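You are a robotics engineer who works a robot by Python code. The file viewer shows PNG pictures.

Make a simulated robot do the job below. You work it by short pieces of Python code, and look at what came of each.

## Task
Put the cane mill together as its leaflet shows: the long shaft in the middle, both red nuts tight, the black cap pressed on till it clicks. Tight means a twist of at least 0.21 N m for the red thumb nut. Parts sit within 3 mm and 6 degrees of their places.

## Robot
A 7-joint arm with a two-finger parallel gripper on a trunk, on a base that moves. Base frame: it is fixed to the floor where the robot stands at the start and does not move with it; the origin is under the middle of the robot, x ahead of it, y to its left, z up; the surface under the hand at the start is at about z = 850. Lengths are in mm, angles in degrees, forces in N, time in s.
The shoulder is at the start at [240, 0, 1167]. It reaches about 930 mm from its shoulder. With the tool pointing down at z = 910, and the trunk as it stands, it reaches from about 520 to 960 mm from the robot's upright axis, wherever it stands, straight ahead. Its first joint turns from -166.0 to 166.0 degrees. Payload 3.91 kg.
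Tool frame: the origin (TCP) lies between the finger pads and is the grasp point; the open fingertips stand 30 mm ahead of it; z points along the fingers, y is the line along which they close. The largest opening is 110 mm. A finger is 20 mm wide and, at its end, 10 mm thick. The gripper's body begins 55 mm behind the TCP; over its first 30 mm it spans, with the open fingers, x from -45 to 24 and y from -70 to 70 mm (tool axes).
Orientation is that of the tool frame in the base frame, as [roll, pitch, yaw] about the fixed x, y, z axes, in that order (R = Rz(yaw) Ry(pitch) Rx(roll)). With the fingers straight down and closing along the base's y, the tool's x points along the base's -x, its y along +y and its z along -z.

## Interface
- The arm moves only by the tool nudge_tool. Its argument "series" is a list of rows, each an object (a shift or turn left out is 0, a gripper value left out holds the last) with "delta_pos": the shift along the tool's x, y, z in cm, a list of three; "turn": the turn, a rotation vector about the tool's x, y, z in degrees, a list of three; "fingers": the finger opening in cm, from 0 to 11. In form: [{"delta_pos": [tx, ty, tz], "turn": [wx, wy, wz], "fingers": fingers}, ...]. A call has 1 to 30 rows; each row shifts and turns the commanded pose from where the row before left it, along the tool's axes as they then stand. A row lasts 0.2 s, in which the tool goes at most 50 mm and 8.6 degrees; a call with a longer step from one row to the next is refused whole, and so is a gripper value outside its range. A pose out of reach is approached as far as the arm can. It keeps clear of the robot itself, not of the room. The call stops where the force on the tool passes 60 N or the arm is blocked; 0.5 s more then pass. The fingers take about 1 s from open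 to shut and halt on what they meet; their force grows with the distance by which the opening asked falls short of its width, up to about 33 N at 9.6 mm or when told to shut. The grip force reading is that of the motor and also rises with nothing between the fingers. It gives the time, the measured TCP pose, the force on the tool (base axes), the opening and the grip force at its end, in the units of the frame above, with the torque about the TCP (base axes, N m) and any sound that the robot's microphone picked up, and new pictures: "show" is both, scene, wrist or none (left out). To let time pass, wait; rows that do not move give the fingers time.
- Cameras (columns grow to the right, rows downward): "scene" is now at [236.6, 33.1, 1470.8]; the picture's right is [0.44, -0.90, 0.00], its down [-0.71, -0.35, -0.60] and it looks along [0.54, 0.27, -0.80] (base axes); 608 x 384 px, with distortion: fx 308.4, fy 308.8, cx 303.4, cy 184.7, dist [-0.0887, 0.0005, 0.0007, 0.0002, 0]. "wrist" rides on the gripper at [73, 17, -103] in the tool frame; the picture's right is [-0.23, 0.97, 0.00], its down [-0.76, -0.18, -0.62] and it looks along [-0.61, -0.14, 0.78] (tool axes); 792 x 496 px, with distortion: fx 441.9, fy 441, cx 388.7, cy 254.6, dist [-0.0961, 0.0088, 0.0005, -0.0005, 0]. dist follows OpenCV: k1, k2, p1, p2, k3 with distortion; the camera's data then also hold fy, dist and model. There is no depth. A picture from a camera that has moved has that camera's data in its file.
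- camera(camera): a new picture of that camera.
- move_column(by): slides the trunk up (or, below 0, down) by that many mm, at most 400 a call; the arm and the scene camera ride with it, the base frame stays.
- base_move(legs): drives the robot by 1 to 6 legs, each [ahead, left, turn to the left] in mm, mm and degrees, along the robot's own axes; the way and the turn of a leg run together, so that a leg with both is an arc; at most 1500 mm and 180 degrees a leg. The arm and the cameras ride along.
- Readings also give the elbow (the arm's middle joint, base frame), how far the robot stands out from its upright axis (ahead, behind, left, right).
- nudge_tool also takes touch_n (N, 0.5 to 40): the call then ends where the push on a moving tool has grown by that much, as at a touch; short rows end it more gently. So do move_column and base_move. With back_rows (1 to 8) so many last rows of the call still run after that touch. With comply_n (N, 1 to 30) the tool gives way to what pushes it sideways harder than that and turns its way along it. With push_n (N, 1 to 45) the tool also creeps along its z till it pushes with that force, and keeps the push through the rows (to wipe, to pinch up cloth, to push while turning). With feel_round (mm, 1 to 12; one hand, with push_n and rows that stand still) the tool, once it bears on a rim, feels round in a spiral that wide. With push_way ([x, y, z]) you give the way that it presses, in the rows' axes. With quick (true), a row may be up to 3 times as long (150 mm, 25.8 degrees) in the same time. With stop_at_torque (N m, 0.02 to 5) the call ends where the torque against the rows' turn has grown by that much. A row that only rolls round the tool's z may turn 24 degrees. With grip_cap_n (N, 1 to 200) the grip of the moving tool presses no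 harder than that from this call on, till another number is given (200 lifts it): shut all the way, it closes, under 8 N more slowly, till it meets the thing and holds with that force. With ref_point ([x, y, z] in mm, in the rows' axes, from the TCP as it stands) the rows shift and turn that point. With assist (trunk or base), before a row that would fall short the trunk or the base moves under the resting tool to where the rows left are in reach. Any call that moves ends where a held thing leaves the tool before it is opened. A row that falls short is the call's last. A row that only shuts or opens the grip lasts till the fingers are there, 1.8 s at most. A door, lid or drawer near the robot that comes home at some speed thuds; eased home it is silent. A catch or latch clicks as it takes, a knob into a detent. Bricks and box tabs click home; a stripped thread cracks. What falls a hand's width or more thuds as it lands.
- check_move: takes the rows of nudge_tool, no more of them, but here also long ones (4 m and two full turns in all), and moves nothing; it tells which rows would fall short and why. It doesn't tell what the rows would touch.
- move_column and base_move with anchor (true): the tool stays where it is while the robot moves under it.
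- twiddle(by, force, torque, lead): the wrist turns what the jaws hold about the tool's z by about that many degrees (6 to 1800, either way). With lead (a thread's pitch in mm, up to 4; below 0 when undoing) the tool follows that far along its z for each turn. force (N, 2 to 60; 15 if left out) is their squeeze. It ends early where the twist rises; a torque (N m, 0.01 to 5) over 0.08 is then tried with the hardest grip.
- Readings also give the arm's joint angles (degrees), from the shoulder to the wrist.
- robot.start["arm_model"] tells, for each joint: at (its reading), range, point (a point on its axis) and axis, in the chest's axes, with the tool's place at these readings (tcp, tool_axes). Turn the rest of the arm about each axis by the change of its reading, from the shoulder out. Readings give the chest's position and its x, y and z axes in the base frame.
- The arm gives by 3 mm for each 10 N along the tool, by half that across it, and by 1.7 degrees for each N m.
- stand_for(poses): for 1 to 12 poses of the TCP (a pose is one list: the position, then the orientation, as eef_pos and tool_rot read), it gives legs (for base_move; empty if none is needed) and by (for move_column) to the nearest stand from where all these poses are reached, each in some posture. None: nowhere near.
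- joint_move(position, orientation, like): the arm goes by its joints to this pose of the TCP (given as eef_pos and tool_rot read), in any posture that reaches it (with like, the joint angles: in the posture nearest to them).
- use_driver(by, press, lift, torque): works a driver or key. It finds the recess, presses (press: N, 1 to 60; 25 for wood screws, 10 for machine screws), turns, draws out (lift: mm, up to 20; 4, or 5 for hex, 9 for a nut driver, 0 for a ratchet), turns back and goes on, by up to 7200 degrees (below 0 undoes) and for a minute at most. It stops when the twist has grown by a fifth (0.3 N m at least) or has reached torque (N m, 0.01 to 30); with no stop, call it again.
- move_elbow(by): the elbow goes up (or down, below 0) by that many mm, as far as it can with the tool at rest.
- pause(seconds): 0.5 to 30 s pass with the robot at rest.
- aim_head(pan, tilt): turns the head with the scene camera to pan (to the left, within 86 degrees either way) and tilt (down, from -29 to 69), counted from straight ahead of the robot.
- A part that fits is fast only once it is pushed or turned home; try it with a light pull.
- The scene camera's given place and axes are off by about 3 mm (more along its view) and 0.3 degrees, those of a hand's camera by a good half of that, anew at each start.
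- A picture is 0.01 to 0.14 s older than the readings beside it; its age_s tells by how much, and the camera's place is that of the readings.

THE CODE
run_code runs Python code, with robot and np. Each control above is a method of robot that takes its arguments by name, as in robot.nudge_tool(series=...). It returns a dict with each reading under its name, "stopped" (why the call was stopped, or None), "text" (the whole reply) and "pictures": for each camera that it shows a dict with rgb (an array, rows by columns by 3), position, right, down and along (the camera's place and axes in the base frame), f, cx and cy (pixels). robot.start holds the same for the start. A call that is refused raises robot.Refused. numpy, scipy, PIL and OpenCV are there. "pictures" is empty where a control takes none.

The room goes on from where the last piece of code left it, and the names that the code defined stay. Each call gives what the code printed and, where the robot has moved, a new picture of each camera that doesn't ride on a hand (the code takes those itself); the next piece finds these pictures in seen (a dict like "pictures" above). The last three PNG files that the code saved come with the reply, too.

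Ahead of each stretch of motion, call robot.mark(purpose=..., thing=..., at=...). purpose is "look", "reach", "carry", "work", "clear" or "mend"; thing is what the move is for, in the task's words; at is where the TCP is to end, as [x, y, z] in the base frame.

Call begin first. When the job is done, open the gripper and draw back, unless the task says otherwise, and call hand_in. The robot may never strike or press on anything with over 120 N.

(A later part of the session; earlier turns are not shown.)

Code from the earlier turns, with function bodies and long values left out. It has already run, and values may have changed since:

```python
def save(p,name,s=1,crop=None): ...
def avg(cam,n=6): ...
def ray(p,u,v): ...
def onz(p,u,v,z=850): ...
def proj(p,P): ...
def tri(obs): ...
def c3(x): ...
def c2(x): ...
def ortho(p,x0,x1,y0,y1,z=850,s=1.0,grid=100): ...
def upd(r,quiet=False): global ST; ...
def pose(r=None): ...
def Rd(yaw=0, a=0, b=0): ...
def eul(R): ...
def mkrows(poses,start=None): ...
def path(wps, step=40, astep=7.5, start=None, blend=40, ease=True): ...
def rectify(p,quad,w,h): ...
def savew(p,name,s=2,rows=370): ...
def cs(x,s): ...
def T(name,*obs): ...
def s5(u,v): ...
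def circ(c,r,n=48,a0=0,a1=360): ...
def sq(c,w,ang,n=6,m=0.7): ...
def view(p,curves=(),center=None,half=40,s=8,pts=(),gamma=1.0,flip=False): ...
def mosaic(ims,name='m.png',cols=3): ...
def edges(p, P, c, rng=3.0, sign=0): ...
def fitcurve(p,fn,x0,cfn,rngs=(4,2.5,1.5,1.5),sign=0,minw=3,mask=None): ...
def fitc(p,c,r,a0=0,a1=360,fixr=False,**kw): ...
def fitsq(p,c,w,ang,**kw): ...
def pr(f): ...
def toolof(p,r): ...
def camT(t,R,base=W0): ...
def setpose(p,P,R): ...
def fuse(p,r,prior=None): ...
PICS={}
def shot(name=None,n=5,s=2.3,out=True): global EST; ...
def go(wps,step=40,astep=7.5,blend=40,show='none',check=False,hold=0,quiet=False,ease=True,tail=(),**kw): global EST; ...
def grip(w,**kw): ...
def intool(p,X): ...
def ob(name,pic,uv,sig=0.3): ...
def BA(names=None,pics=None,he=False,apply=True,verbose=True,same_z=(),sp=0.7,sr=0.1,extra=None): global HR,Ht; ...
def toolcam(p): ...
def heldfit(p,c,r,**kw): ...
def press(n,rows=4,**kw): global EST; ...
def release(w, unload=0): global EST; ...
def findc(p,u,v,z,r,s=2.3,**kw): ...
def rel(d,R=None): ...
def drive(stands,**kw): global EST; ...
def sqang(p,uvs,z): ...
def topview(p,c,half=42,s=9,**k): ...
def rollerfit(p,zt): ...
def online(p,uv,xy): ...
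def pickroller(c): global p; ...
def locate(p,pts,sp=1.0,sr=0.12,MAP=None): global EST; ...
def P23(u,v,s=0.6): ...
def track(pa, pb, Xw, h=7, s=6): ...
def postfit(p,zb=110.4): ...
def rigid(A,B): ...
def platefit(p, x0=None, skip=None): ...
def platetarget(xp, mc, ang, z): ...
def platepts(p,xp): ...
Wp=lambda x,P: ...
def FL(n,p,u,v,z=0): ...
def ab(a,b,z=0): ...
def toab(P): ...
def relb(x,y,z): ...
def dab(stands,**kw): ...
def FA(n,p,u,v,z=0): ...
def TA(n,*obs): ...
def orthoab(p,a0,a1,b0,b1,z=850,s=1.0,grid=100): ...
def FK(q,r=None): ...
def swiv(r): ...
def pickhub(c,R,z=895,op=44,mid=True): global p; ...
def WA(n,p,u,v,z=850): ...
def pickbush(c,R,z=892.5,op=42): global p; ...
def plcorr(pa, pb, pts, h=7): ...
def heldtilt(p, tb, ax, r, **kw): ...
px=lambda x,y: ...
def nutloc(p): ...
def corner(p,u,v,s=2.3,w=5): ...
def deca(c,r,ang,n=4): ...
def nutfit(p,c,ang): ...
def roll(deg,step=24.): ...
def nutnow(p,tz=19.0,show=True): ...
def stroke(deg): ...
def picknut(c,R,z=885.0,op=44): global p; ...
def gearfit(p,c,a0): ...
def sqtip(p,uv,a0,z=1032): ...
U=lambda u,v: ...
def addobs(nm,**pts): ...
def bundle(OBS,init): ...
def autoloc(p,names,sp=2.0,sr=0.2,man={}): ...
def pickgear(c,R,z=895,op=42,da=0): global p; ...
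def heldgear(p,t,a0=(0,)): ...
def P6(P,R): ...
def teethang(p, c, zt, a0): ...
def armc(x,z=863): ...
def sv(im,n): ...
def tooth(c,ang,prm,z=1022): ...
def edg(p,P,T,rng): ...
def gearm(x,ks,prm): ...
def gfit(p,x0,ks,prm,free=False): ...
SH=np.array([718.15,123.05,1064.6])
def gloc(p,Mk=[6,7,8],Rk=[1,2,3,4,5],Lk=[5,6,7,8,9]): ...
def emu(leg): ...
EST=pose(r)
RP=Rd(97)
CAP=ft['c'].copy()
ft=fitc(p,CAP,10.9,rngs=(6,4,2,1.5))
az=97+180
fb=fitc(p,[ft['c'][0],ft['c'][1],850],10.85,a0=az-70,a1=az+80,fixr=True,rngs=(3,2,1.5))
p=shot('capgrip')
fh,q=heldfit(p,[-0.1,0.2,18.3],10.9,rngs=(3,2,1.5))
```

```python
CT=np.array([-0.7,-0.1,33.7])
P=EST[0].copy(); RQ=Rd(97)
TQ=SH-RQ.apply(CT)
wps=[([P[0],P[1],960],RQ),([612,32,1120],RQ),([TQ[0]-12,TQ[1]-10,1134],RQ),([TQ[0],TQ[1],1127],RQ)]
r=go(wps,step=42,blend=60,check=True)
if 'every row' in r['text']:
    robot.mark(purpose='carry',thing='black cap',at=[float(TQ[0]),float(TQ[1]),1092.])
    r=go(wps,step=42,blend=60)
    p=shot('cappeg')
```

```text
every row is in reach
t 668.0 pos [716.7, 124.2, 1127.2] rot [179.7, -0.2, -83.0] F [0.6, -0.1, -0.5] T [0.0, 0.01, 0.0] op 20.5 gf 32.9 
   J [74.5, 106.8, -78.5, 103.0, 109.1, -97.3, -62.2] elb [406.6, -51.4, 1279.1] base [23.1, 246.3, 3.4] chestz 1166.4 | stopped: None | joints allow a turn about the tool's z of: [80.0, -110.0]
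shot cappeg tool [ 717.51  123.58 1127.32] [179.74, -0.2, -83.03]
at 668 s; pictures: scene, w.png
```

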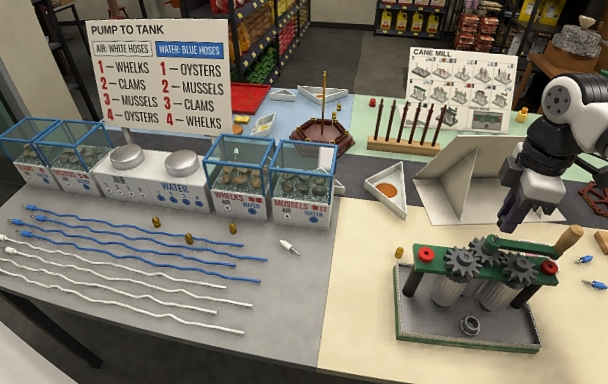

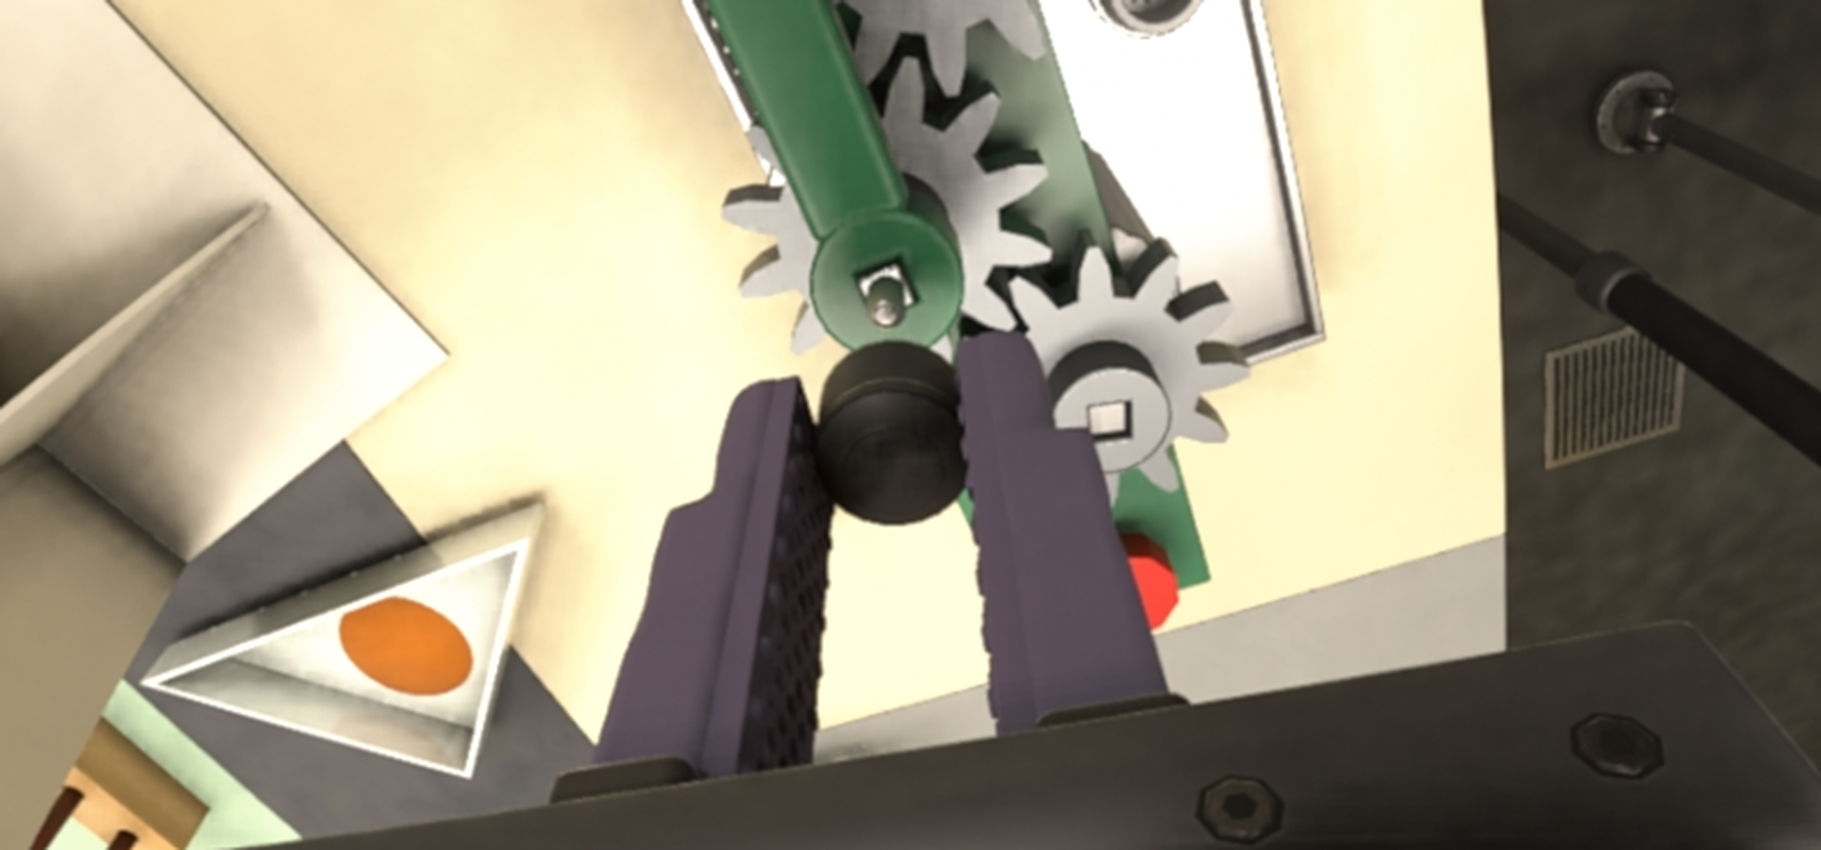

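```python
gloc(p,Mk=[5,6,7,8,11,0],Rk=[1,2],Lk=[4,5,6,7,8,9])
gloc(p,Mk=[5,6,7,8,11,0],Rk=[1,2],Lk=[4,5,6,7,8,9])
fk=fitc(p,[718.03,123.36,1052.2],14.2); print('crank hub',fk['c'].round(2),round(fk['r'],2),fk['n'])
fh2,q=heldfit(p,fh['t'],10.7,rngs=(3,2,1.5)); print('cap',fh2['t'].round(2),fh2['r'],fh2['n'])
print(EST[0].round(2),eul(EST[1]),'cap foot',(EST[0]+EST[1].apply(CT)).round(2),'shaft in tool',intool(p,SH).round(2))
sv(view(p,[circ(fk['c'],fk['r']),circ(SH,1.8,12),circ(SH-[0,0,1.5],3.3,16)],center=fk['c'],half=(40,40),s=11),'a.png')
```

```text
[718.13 122.06  16.25] 44 54 0.13
[704.46  62.35  32.7 ] 15 18 0.11
[674.3  163.45   2.91] 36 54 0.1
locate [-0.24  0.8   0.87  0.03 -0.   -0.37] {'M': [-0.1, 0.1], 'R': [0.2, -0.1], 'L': [-0.3, 0.0]}
[717.87 123.17  15.89] 44 54 0.12
[703.76  63.47  32.22] 15 18 0.13
[674.19 165.     2.51] 36 54 0.11
locate [ 0.02 -0.12  0.5  -0.03 -0.03 -0.07] {'M': [0.0, 0.2], 'R': [0.1, -0.1], 'L': [-0.2, -0.1]}
crank hub [ 718.11  123.15 1052.2 ] 14.14 32
cap [-0.61 -0.09 18.3 ] 10.638300159940856 42
[ 717.29  124.27 1128.7 ] [179.77, -0.2, -83.46] cap foot [ 717.19  124.85 1094.99] shaft in tool [ 1.09 -0.97 64.1 ]
at 668 s; pictures: a.png
```

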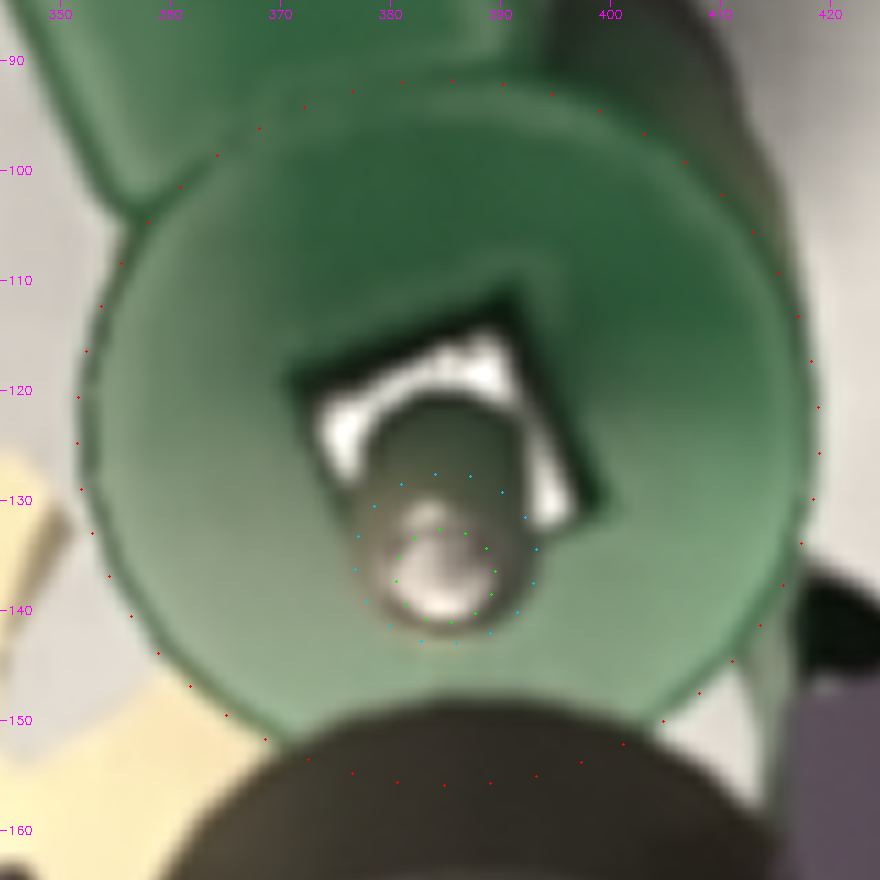

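```python
SH2=np.array([718.15,122.97,1064.6]); RQ=Rd(96.6)
TQ=SH2-RQ.apply(CT)
r=go([([TQ[0],TQ[1],1112],RQ),([TQ[0],TQ[1],1100.3],RQ)],step=7,blend=3,ease=False,touch_n=6)
p=shot('caplow')
gloc(p,Mk=[5,6,7,8,11,0],Rk=[1,2],Lk=[4,5,6,7,8])
print(EST[0].round(2),eul(EST[1]),'cap foot',(EST[0]+EST[1].apply(CT)).round(2),'shaft in tool',intool(p,SH2).round(2))
```

```text
t 669.5 pos [719.0, 122.8, 1099.3] rot [179.9, 0.2, -82.9] F [-0.7, -0.6, -0.3] T [-0.01, 0.0, -0.01] op 20.5 gf 32.8 
   J [74.8, 104.0, -80.5, 104.4, 106.2, -95.4, -62.0] elb [410.8, -57.6, 1262.1] base [23.1, 246.3, 3.4] chestz 1166.5 | stopped: None | joints allow a turn about the tool's z of: [110.0, -110.0]
shot caplow tool [ 719.07  121.5  1099.19] [179.89, 0.13, -82.93]
[717.65 122.92  16.29] 44 54 0.13
[703.9   63.06  32.48] 15 18 0.02
[673.62 164.44   2.82] 31 45 0.12
locate [ 0.24  0.17  0.35 -0.02 -0.04 -0.39] {'M': [0.0, 0.1], 'R': [0.2, -0.1], 'L': [-0.4, -0.0]}
[ 719.3   121.67 1099.54] [179.93, 0.1, -83.31] cap foot [ 719.27  122.43 1065.84] shaft in tool [-1.36  0.95 34.94]
at 670 s; pictures: scene, w.png
```

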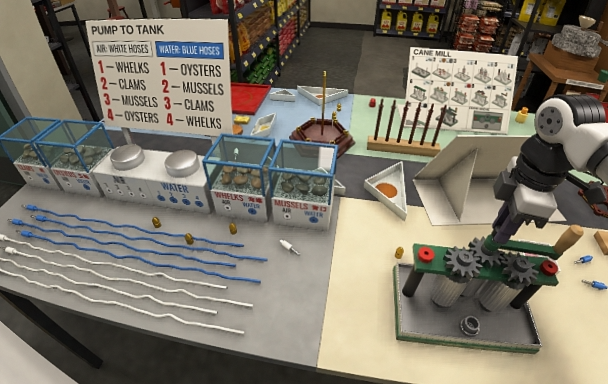

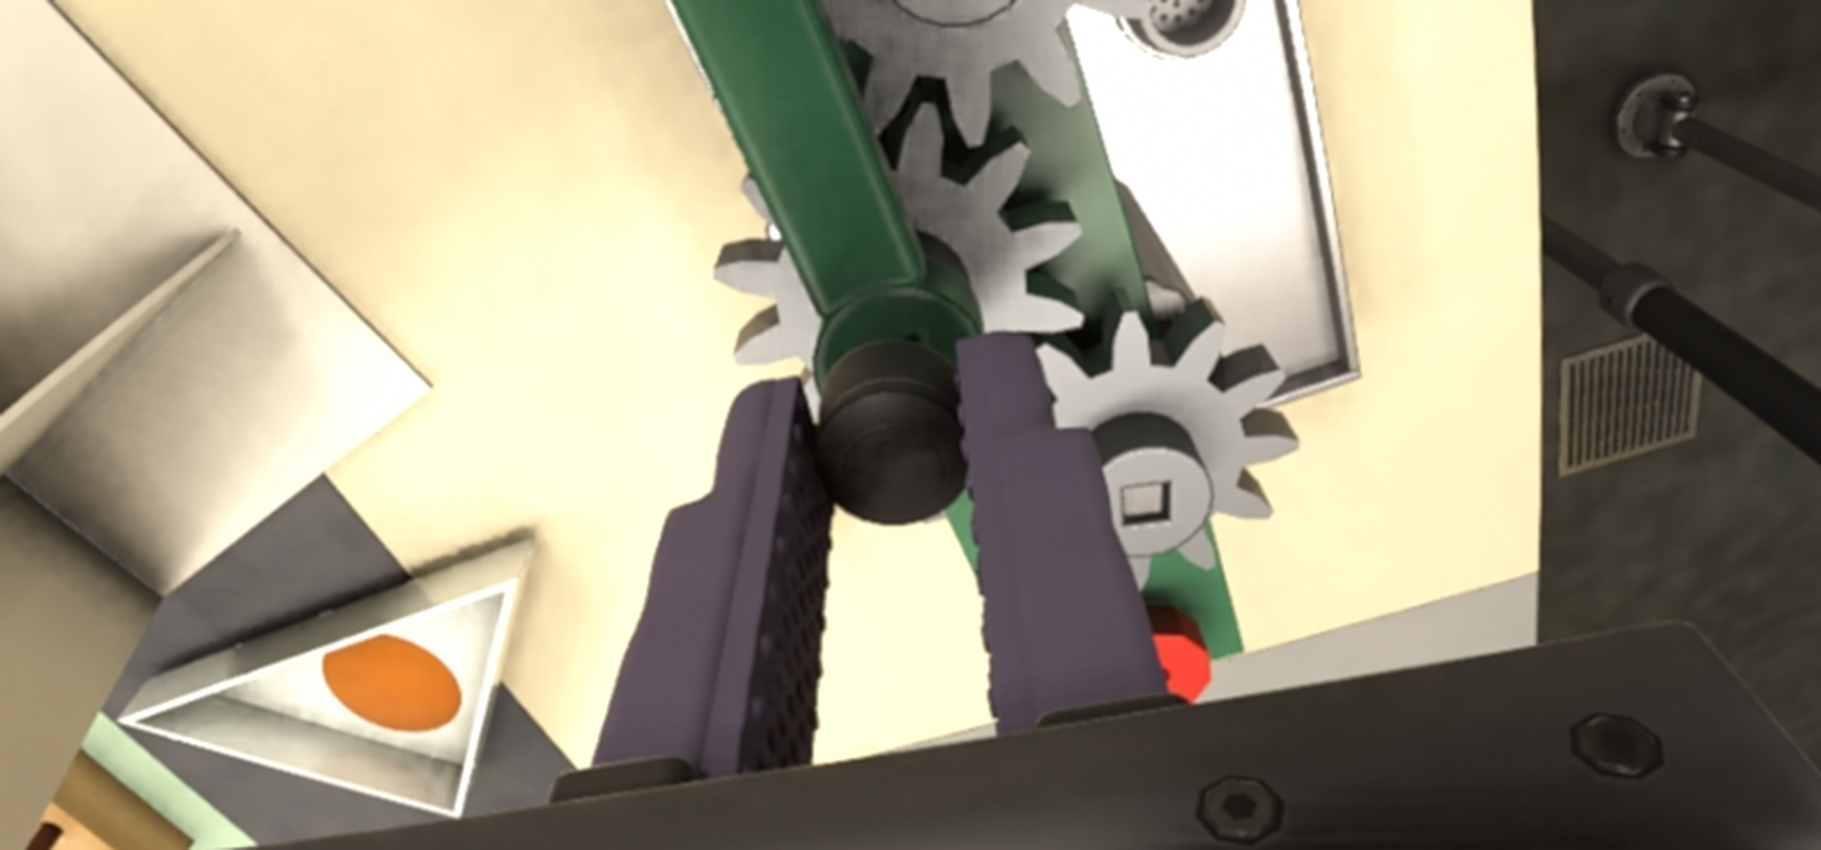

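```python
r=go([([TQ[0],TQ[1],1099.0],RQ),([TQ[0],TQ[1],1086.5],RQ)],step=1.6,blend=0,ease=False,touch_n=6)
p=shot('capon')
gloc(p,Mk=[5,6,7,8,11,0],Rk=[1,2],Lk=[4,5,6,7,8])
fh2,q=heldfit(p,fh['t'],10.7,rngs=(3,2,1.5)); print('cap',fh2['t'].round(2),fh2['r'],fh2['n'])
print(EST[0].round(2),eul(EST[1]),'cap foot',(EST[0]+EST[1].apply(CT)).round(2),'shaft in tool',intool(p,SH2).round(2))
```

```text
t 672.0 pos [716.4, 122.6, 1089.3] rot [180.0, 0.2, -82.9] F [0.4, -1.1, 0.1] T [0.0, 0.04, 0.01] op 20.5 gf 33.3 
   J [75.2, 103.4, -81.5, 105.5, 105.4, -94.4, -61.6] elb [406.3, -59.8, 1258.3] base [23.1, 246.3, 3.4] chestz 1168.8 | stopped: stopped in row 9: the force on the tool changed by as much as was asked; the commanded pose now lies on the row's line, as far along as the tool got | joints allow a turn about the tool's z of: [120.0, -110.0] stopped in row 9: the force on the tool changed by as much as was asked; the commanded pose now lies on the row's line, as far along as the tool got
shot capon tool [ 717.22  122.08 1089.66] [-180.0, 0.19, -82.9]
[717.64 122.54  16.3 ] 45 54 0.12
[704.3   62.71  33.13] 16 18 0.12
[673.86 163.9    2.94] 30 45 0.12
locate [ 0.08  0.45  0.65 -0.03 -0.04 -0.56] {'M': [-0.4, 0.2], 'R': [0.3, -0.0], 'L': [-0.1, -0.1]}
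cap [-0.59 -0.12 18.3 ] 10.629146102018172 46
[ 717.3   122.53 1090.31] [-179.96, 0.16, -83.46] cap foot [ 717.33  123.33 1056.62] shaft in tool [-0.27 -0.87 25.72]
at 672 s; pictures: scene, w.png
```

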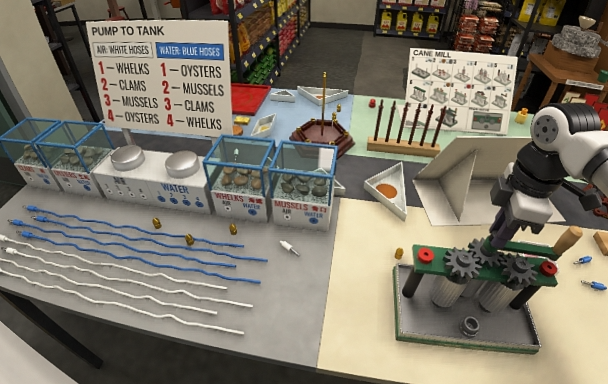

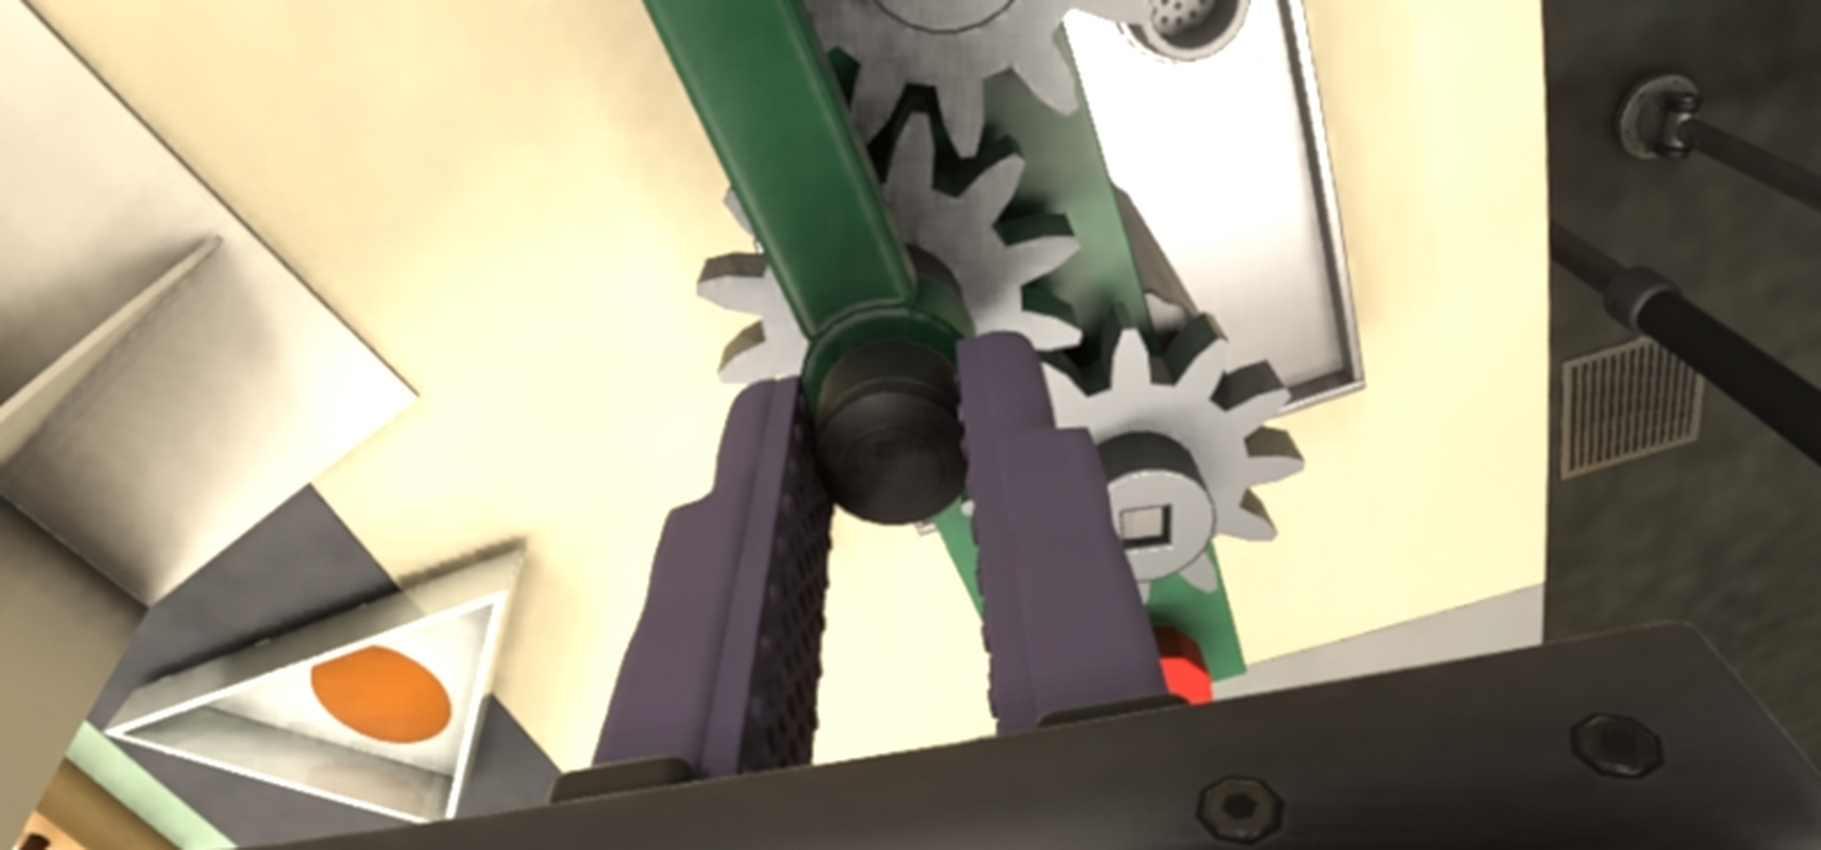

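```python
robot.mark(purpose='work',thing='black cap',at=[float(TQ[0]),float(TQ[1]),1087.])
r=upd(robot.nudge_tool(series=[{'delta_pos':[0.02,-0.05,0]}]+[{'delta_pos':[0,0,0]}]*6,push_n=22,show='none')); EST=pose(r)
print(r['text'])
p=shot('cappress')
gloc(p,Mk=[5,6,7,8,11,0],Rk=[1,2],Lk=[4,5,6,7,8])
fh2,q=heldfit(p,fh['t'],10.7,rngs=(3,2,1.5)); print('cap',fh2['t'].round(2),fh2['r'],fh2['n'])
print(EST[0].round(2),eul(EST[1]),'cap foot',(EST[0]+EST[1].apply(CT)).round(2),'shaft in tool',intool(p,SH2).round(2))
```

```text
t 673.5 pos [717.3, 122.2, 1088.7] rot [-179.6, 0.0, -83.0] F [1.1, -0.6, 22.4] T [0.06, -0.01, -0.05] op 20.5 gf 32.6 
   J [75.1, 102.9, -81.5, 105.6, 104.7, -94.2, -61.4] elb [409.6, -57.5, 1255.8] base [23.1, 246.3, 3.4] chestz 1169.8 | stopped: None | mean force: [1.28, -0.42, 18.61] joints allow a turn about the tool's z of: [140.0, -110.0] heard: snap
clock: 673.5
eef_pos: [717.3, 122.2, 1088.7]
tool_rot: [-179.6, 0.0, -83.0]
wrist_force: [1.1, -0.6, 22.4]
mean force: [1.28, -0.42, 18.61]
ft_torque: [0.06, -0.01, -0.05]
opening: 20.5
grip_force: 32.6
joint angles: [75.1, 102.9, -81.5, 105.6, 104.7, -94.2, -61.4]
elbow: [409.6, -57.5, 1255.8]
joints allow a turn about the tool's z of: [140.0, -110.0]
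trunk travel left (down, up): [-684.0, -2.0]
robot x, y, heading: [23.1, 246.3, 3.4]
stands out: [742.0, 340.0, 340.0, 400.0]
chest position: [162.5, 255.1, 1169.8]
chest axes: [[0.998, 0.0626, 0.0015], [-0.0626, 0.998, -0.0003], [-0.0016, 0.0002, 1.0]]
head pan, tilt: [22.0, 42.0]
heard: snap
shot cappress tool [ 717.87  121.95 1088.85] [-179.62, 0.0, -83.0]
[718.16 122.49  16.36] 45 54 0.13
[704.48  62.54  32.37] 15 18 0.1
[674.25 164.09   2.95] 30 45 0.12
locate [-0.31  0.69  0.17 -0.02 -0.03 -0.39] {'M': [-0.1, 0.1], 'R': [0.2, -0.0], 'L': [-0.2, -0.1]}
cap [-0.62 -0.06 18.3 ] 10.643899953323528 42
[ 717.56  122.64 1089.02] [-179.59, -0.02, -83.39] cap foot [ 717.82  123.36 1055.32] shaft in tool [-0.27 -0.45 24.43]
at 674 s; pictures: scene, w.png
```

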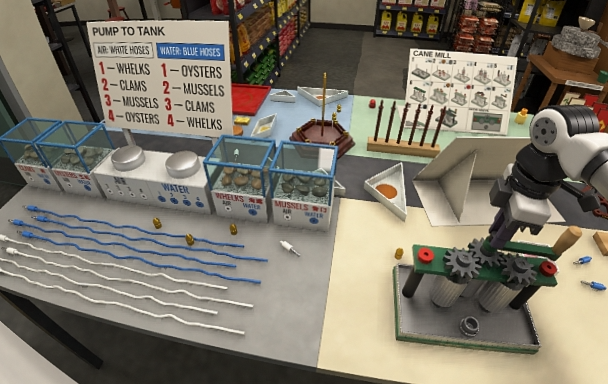

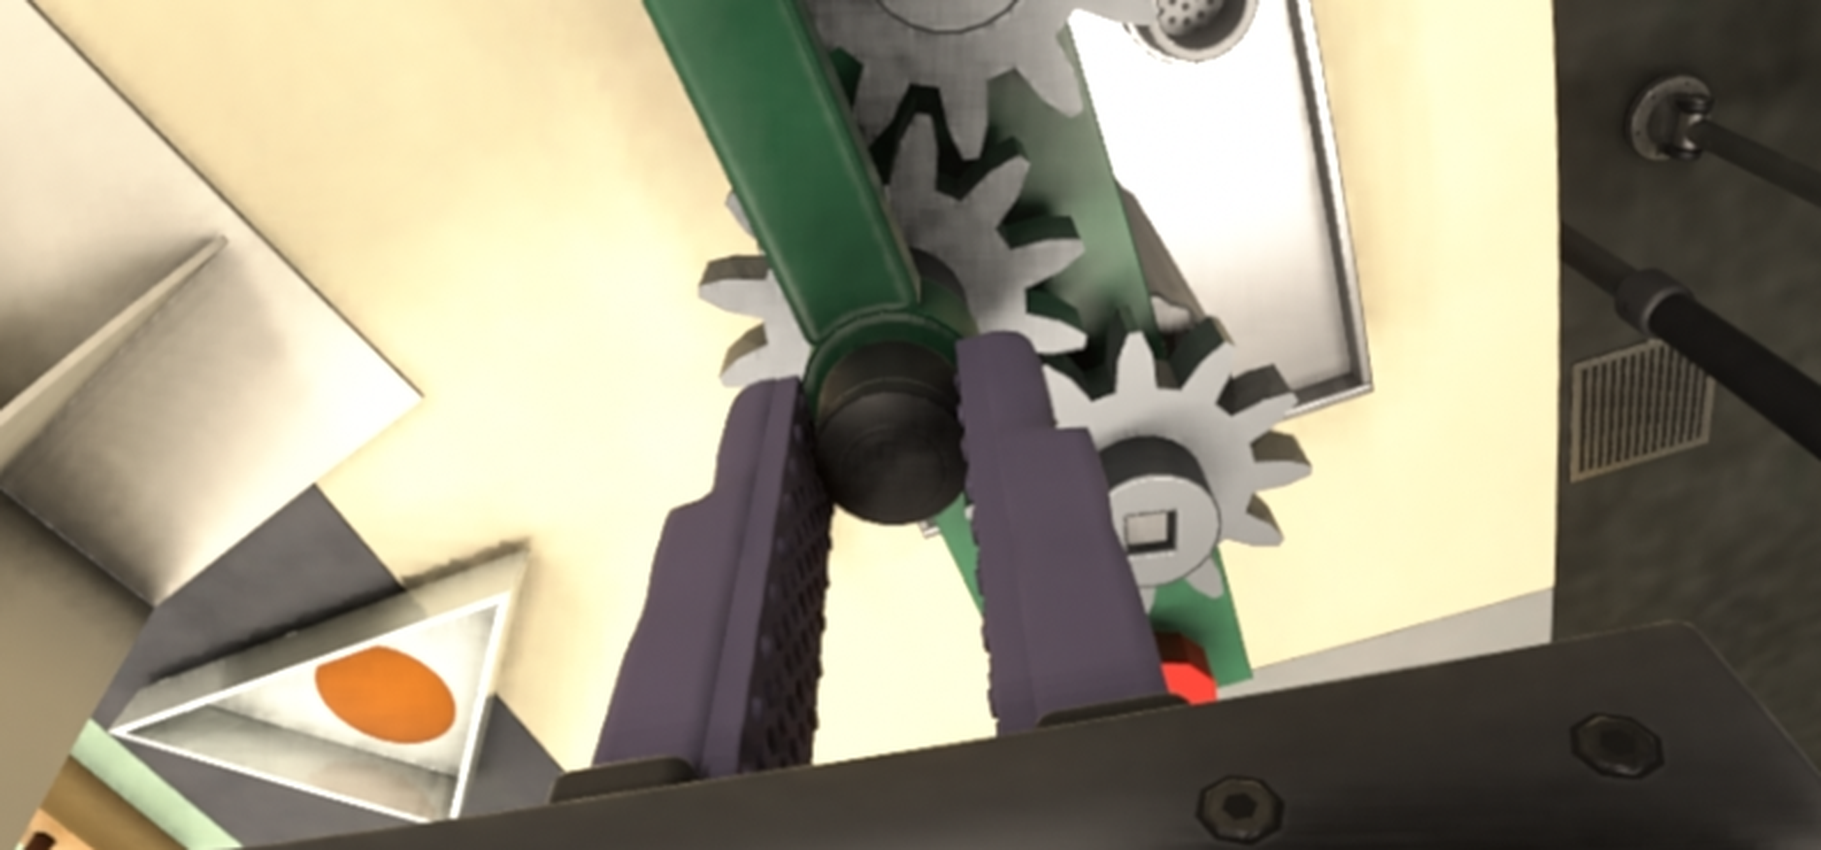

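```python
r=upd(robot.nudge_tool(series=[{'delta_pos':[0,0,-0.3]},{'delta_pos':[0,0,-0.3]},{'delta_pos':[0,0,-0.12]},{'delta_pos':[0,0,-0.1]}]+[{'delta_pos':[0,0,0]}]*3,show='none')); EST=pose(r)
p=shot('cappull')
gloc(p,Mk=[5,6,7,8,11,0],Rk=[1,2],Lk=[4,5,6,7,8])
fh2,q=heldfit(p,fh['t'],10.7,rngs=(3,2,1.5)); print('cap',fh2['t'].round(2),fh2['r'],fh2['n'])
print(EST[0].round(2),eul(EST[1]),'cap foot',(EST[0]+EST[1].apply(CT)).round(2))
sv(np.hstack([view(PICS[k],[],center=(388,160),half=(45,45),s=6,gamma=0.55) for k in ('capon','cappress','cappull')]),'a.png')
```

```text
t 675.0 pos [718.9, 122.1, 1088.1] rot [-179.9, 0.2, -82.9] F [-0.1, -0.1, 4.3] T [0.03, -0.02, -0.01] op 20.5 gf 33.2 
   J [75.0, 102.8, -81.3, 105.5, 104.8, -94.5, -61.4] elb [409.6, -59.9, 1255.5] base [23.1, 246.3, 3.4] chestz 1169.6 | stopped: None | mean force: [0.13, -0.52, 3.75] joints allow a turn about the tool's z of: [130.0, -110.0]
shot cappull tool [ 719.38  121.93 1088.42] [-179.91, 0.16, -82.91]
[719.1  122.43  16.3 ] 45 54 0.13
[705.34  62.44  32.4 ] 16 18 0.13
[675.12 163.85   2.99] 29 45 0.12
locate [-1.13  0.75  0.17  0.01  0.03 -0.39] {'M': [-0.0, 0.0], 'R': [0.2, -0.0], 'L': [-0.3, 0.0]}
cap [-0.61 -0.11 18.3 ] 10.640326074161644 43
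[ 718.25  122.67 1088.59] [-179.94, 0.17, -83.3] cap foot [ 718.3   123.49 1054.89]
at 675 s; pictures: scene, w.png, a.png
```

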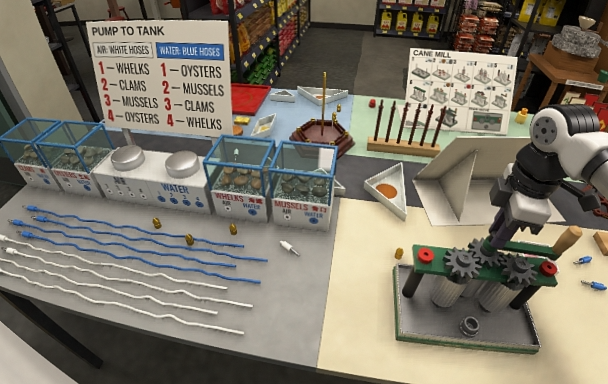

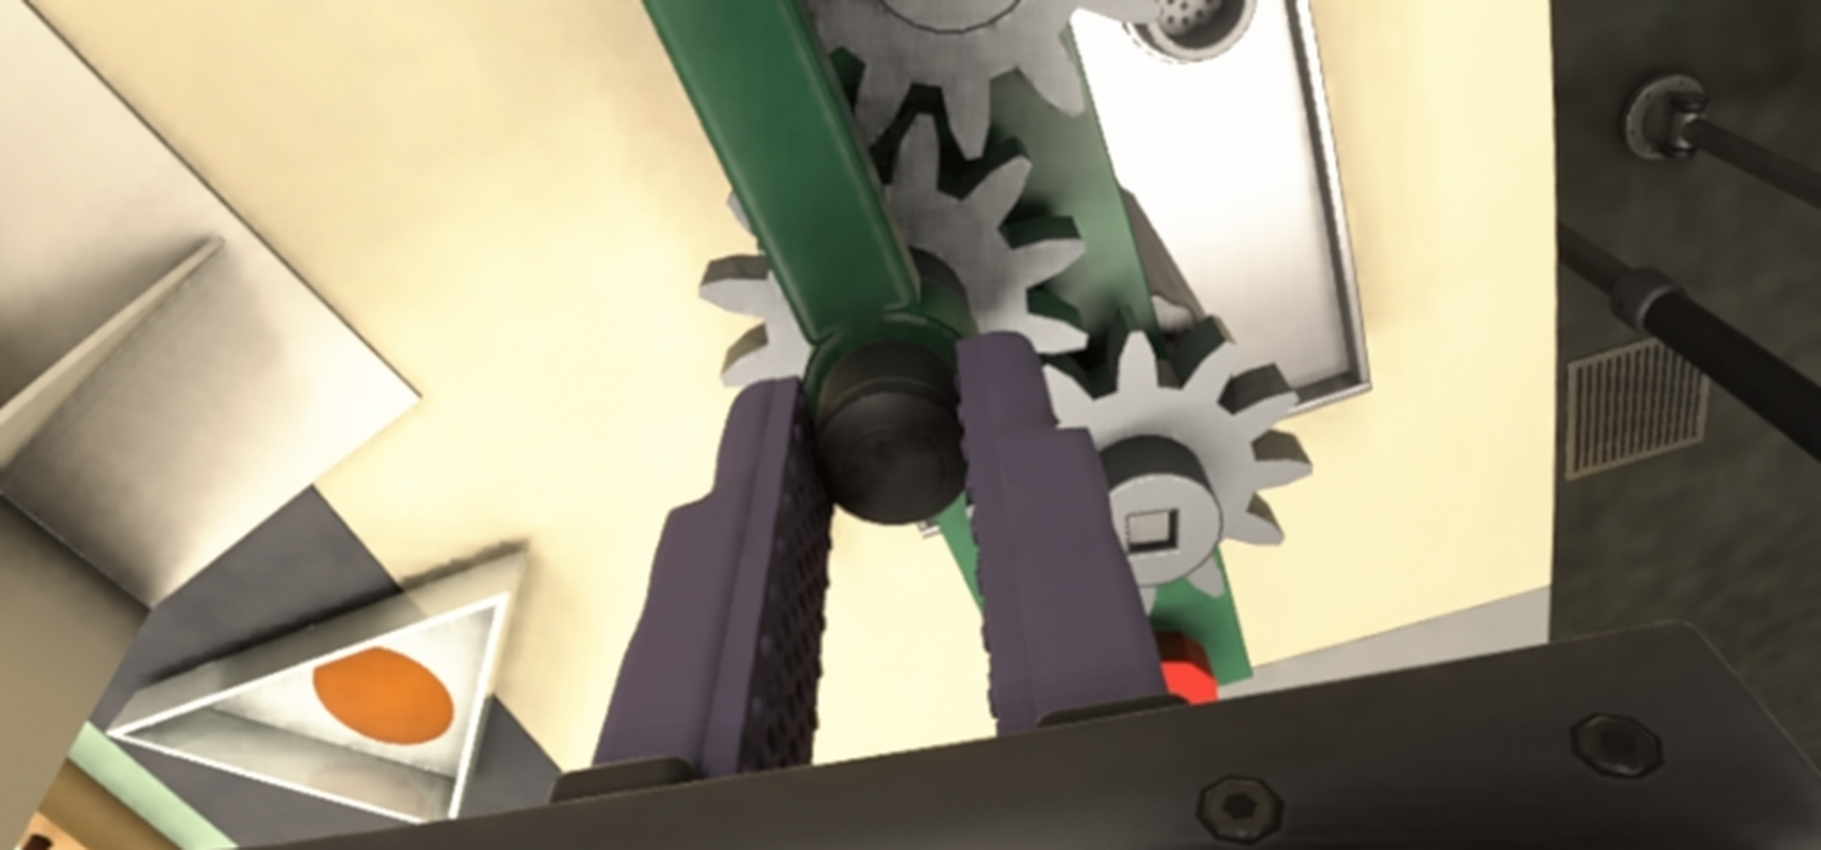

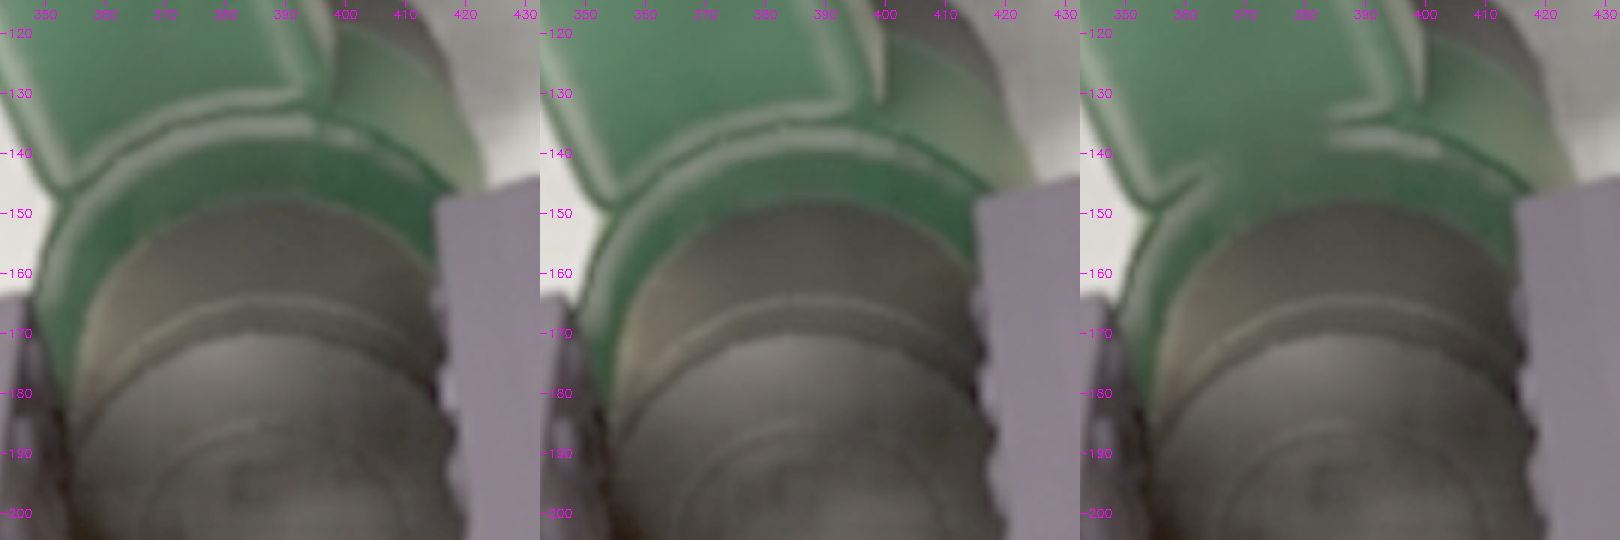

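```python
r=upd(robot.nudge_tool(series=[{'delta_pos':[0,0,-0.2]},{'delta_pos':[0,0,-0.16]}]+[{'delta_pos':[0,0,0]}]*3,show='none')); EST=pose(r)
p=shot('cappull2',out=False)
gloc(p,Mk=[5,6,7,8,11,0],Rk=[1,2],Lk=[4,5,6,7,8])
fh2,q=heldfit(p,fh['t'],10.7,rngs=(3,2,1.5)); print('cap',fh2['t'].round(2),fh2['r'],fh2['n'])
print(EST[0].round(2),eul(EST[1]),'cap foot',(EST[0]+EST[1].apply(CT)).round(2))
sv(np.hstack([view(PICS[k],[],center=(388,160),half=(45,45),s=6,gamma=0.55) for k in ('capon','cappull','cappull2')]),'a.png')
```

```text
t 676.1 pos [719.2, 122.0, 1088.2] rot [-180.0, 0.2, -82.9] F [0.6, -0.5, -3.7] T [0.0, -0.03, -0.02] op 20.5 gf 33.0 
   J [75.0, 102.8, -81.3, 105.5, 104.9, -94.7, -61.4] elb [409.6, -59.9, 1255.5] base [23.1, 246.3, 3.4] chestz 1169.5 | stopped: None | mean force: [-0.06, -0.28, -2.86] joints allow a turn about the tool's z of: [130.0, -110.0]
shot cappull2 tool [ 719.36  122.22 1088.15] [179.99, 0.16, -82.93]
[718.8  122.69  16.23] 45 54 0.13
[705.21  62.77  32.75] 16 18 0.12
[674.94 164.11   3.02] 30 45 0.13
locate [-0.92  0.41  0.37 -0.02  0.01 -0.44] {'M': [-0.2, 0.1], 'R': [0.2, -0.0], 'L': [-0.2, -0.0]}
cap [-0.61 -0.08 18.3 ] 10.646758927306001 43
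[ 718.43  122.64 1088.51] [179.97, 0.15, -83.37] cap foot [ 718.43  123.43 1054.82]
at 676 s; pictures: scene, a.png
```

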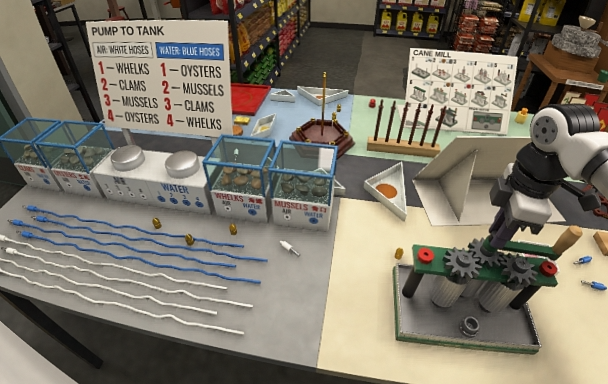

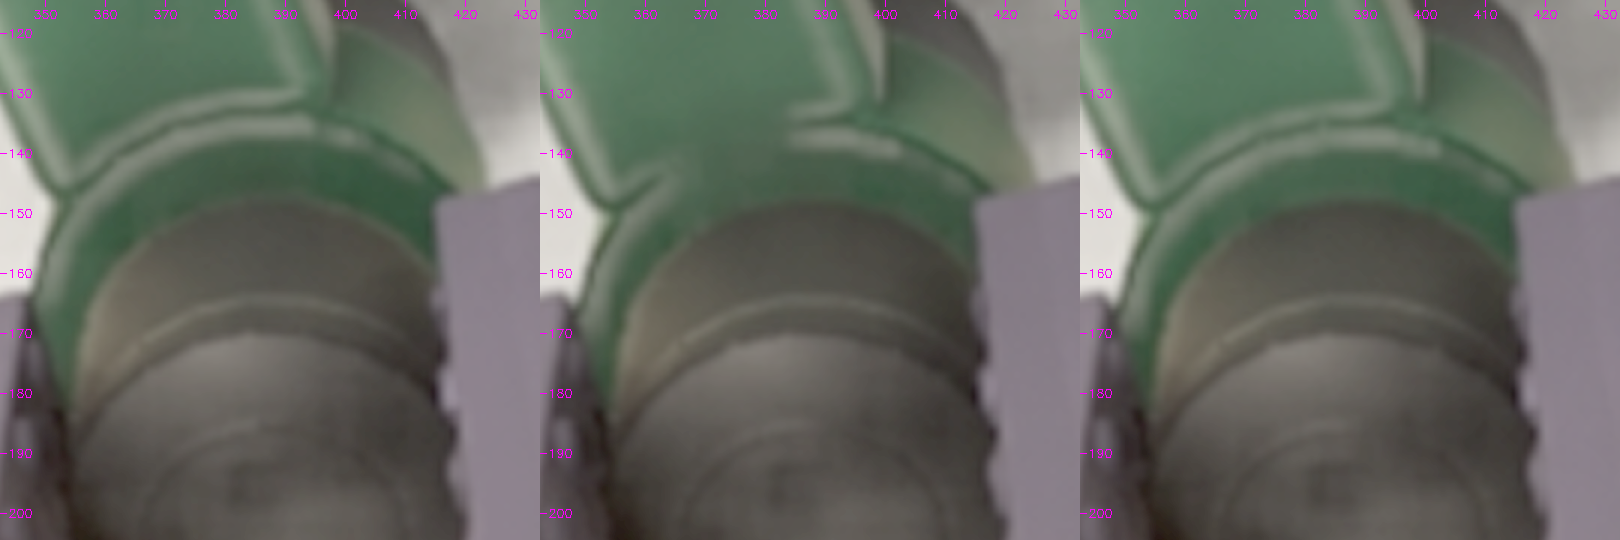

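```python
P=EST[0].copy(); Rn=EST[1]
wps=[([P[0],P[1],1150],Rd(96.6),70),([630,30,1190],Rd(90),70)]
r=go(wps,step=35,blend=40,check=True)
robot.mark(purpose='clear',thing='black cap',at=[630.,30.,1190.])
r=release(46,unload=-1.2)
r=go(wps,step=35,blend=40)
p=shot('final')
s=avg('scene',8); PICS['finalscene']=s
sv(view(s,[],center=(490,280),half=(115,85),s=7,gamma=0.75),'a.png')
```

```text
every row is in reach
t 677.8 pos [717.7, 122.6, 1086.3] rot [-180.0, 0.2, -82.9] F [1.2, 0.1, -0.2] T [-0.01, 0.0, -0.01] op 45.7 gf 0.1 
   J [75.1, 102.7, -81.3, 105.6, 104.7, -94.6, -61.4] elb [406.4, -56.4, 1249.7] base [23.1, 246.3, 3.4] chestz 1169.5 | stopped: None | joints allow a turn about the tool's z of: [130.0, -110.0]
t 679.6 pos [628.7, 30.0, 1190.3] rot [-179.7, -0.2, -89.7] F [-0.1, -0.5, 0.0] T [0.01, -0.02, -0.01] op 69.9 gf 0.1 
   J [93.2, 107.7, -68.3, 106.6, 113.6, -104.3, -66.9] elb [298.4, -76.8, 1290.7] base [23.1, 246.3, 3.4] chestz 1169.5 | stopped: None | joints allow a turn about the tool's z of: [30.0, -110.0]
shot final tool [ 629.5    29.   1190.15] [-179.69, -0.22, -89.74]
at 680 s; pictures: scene, w.png, a.png
```

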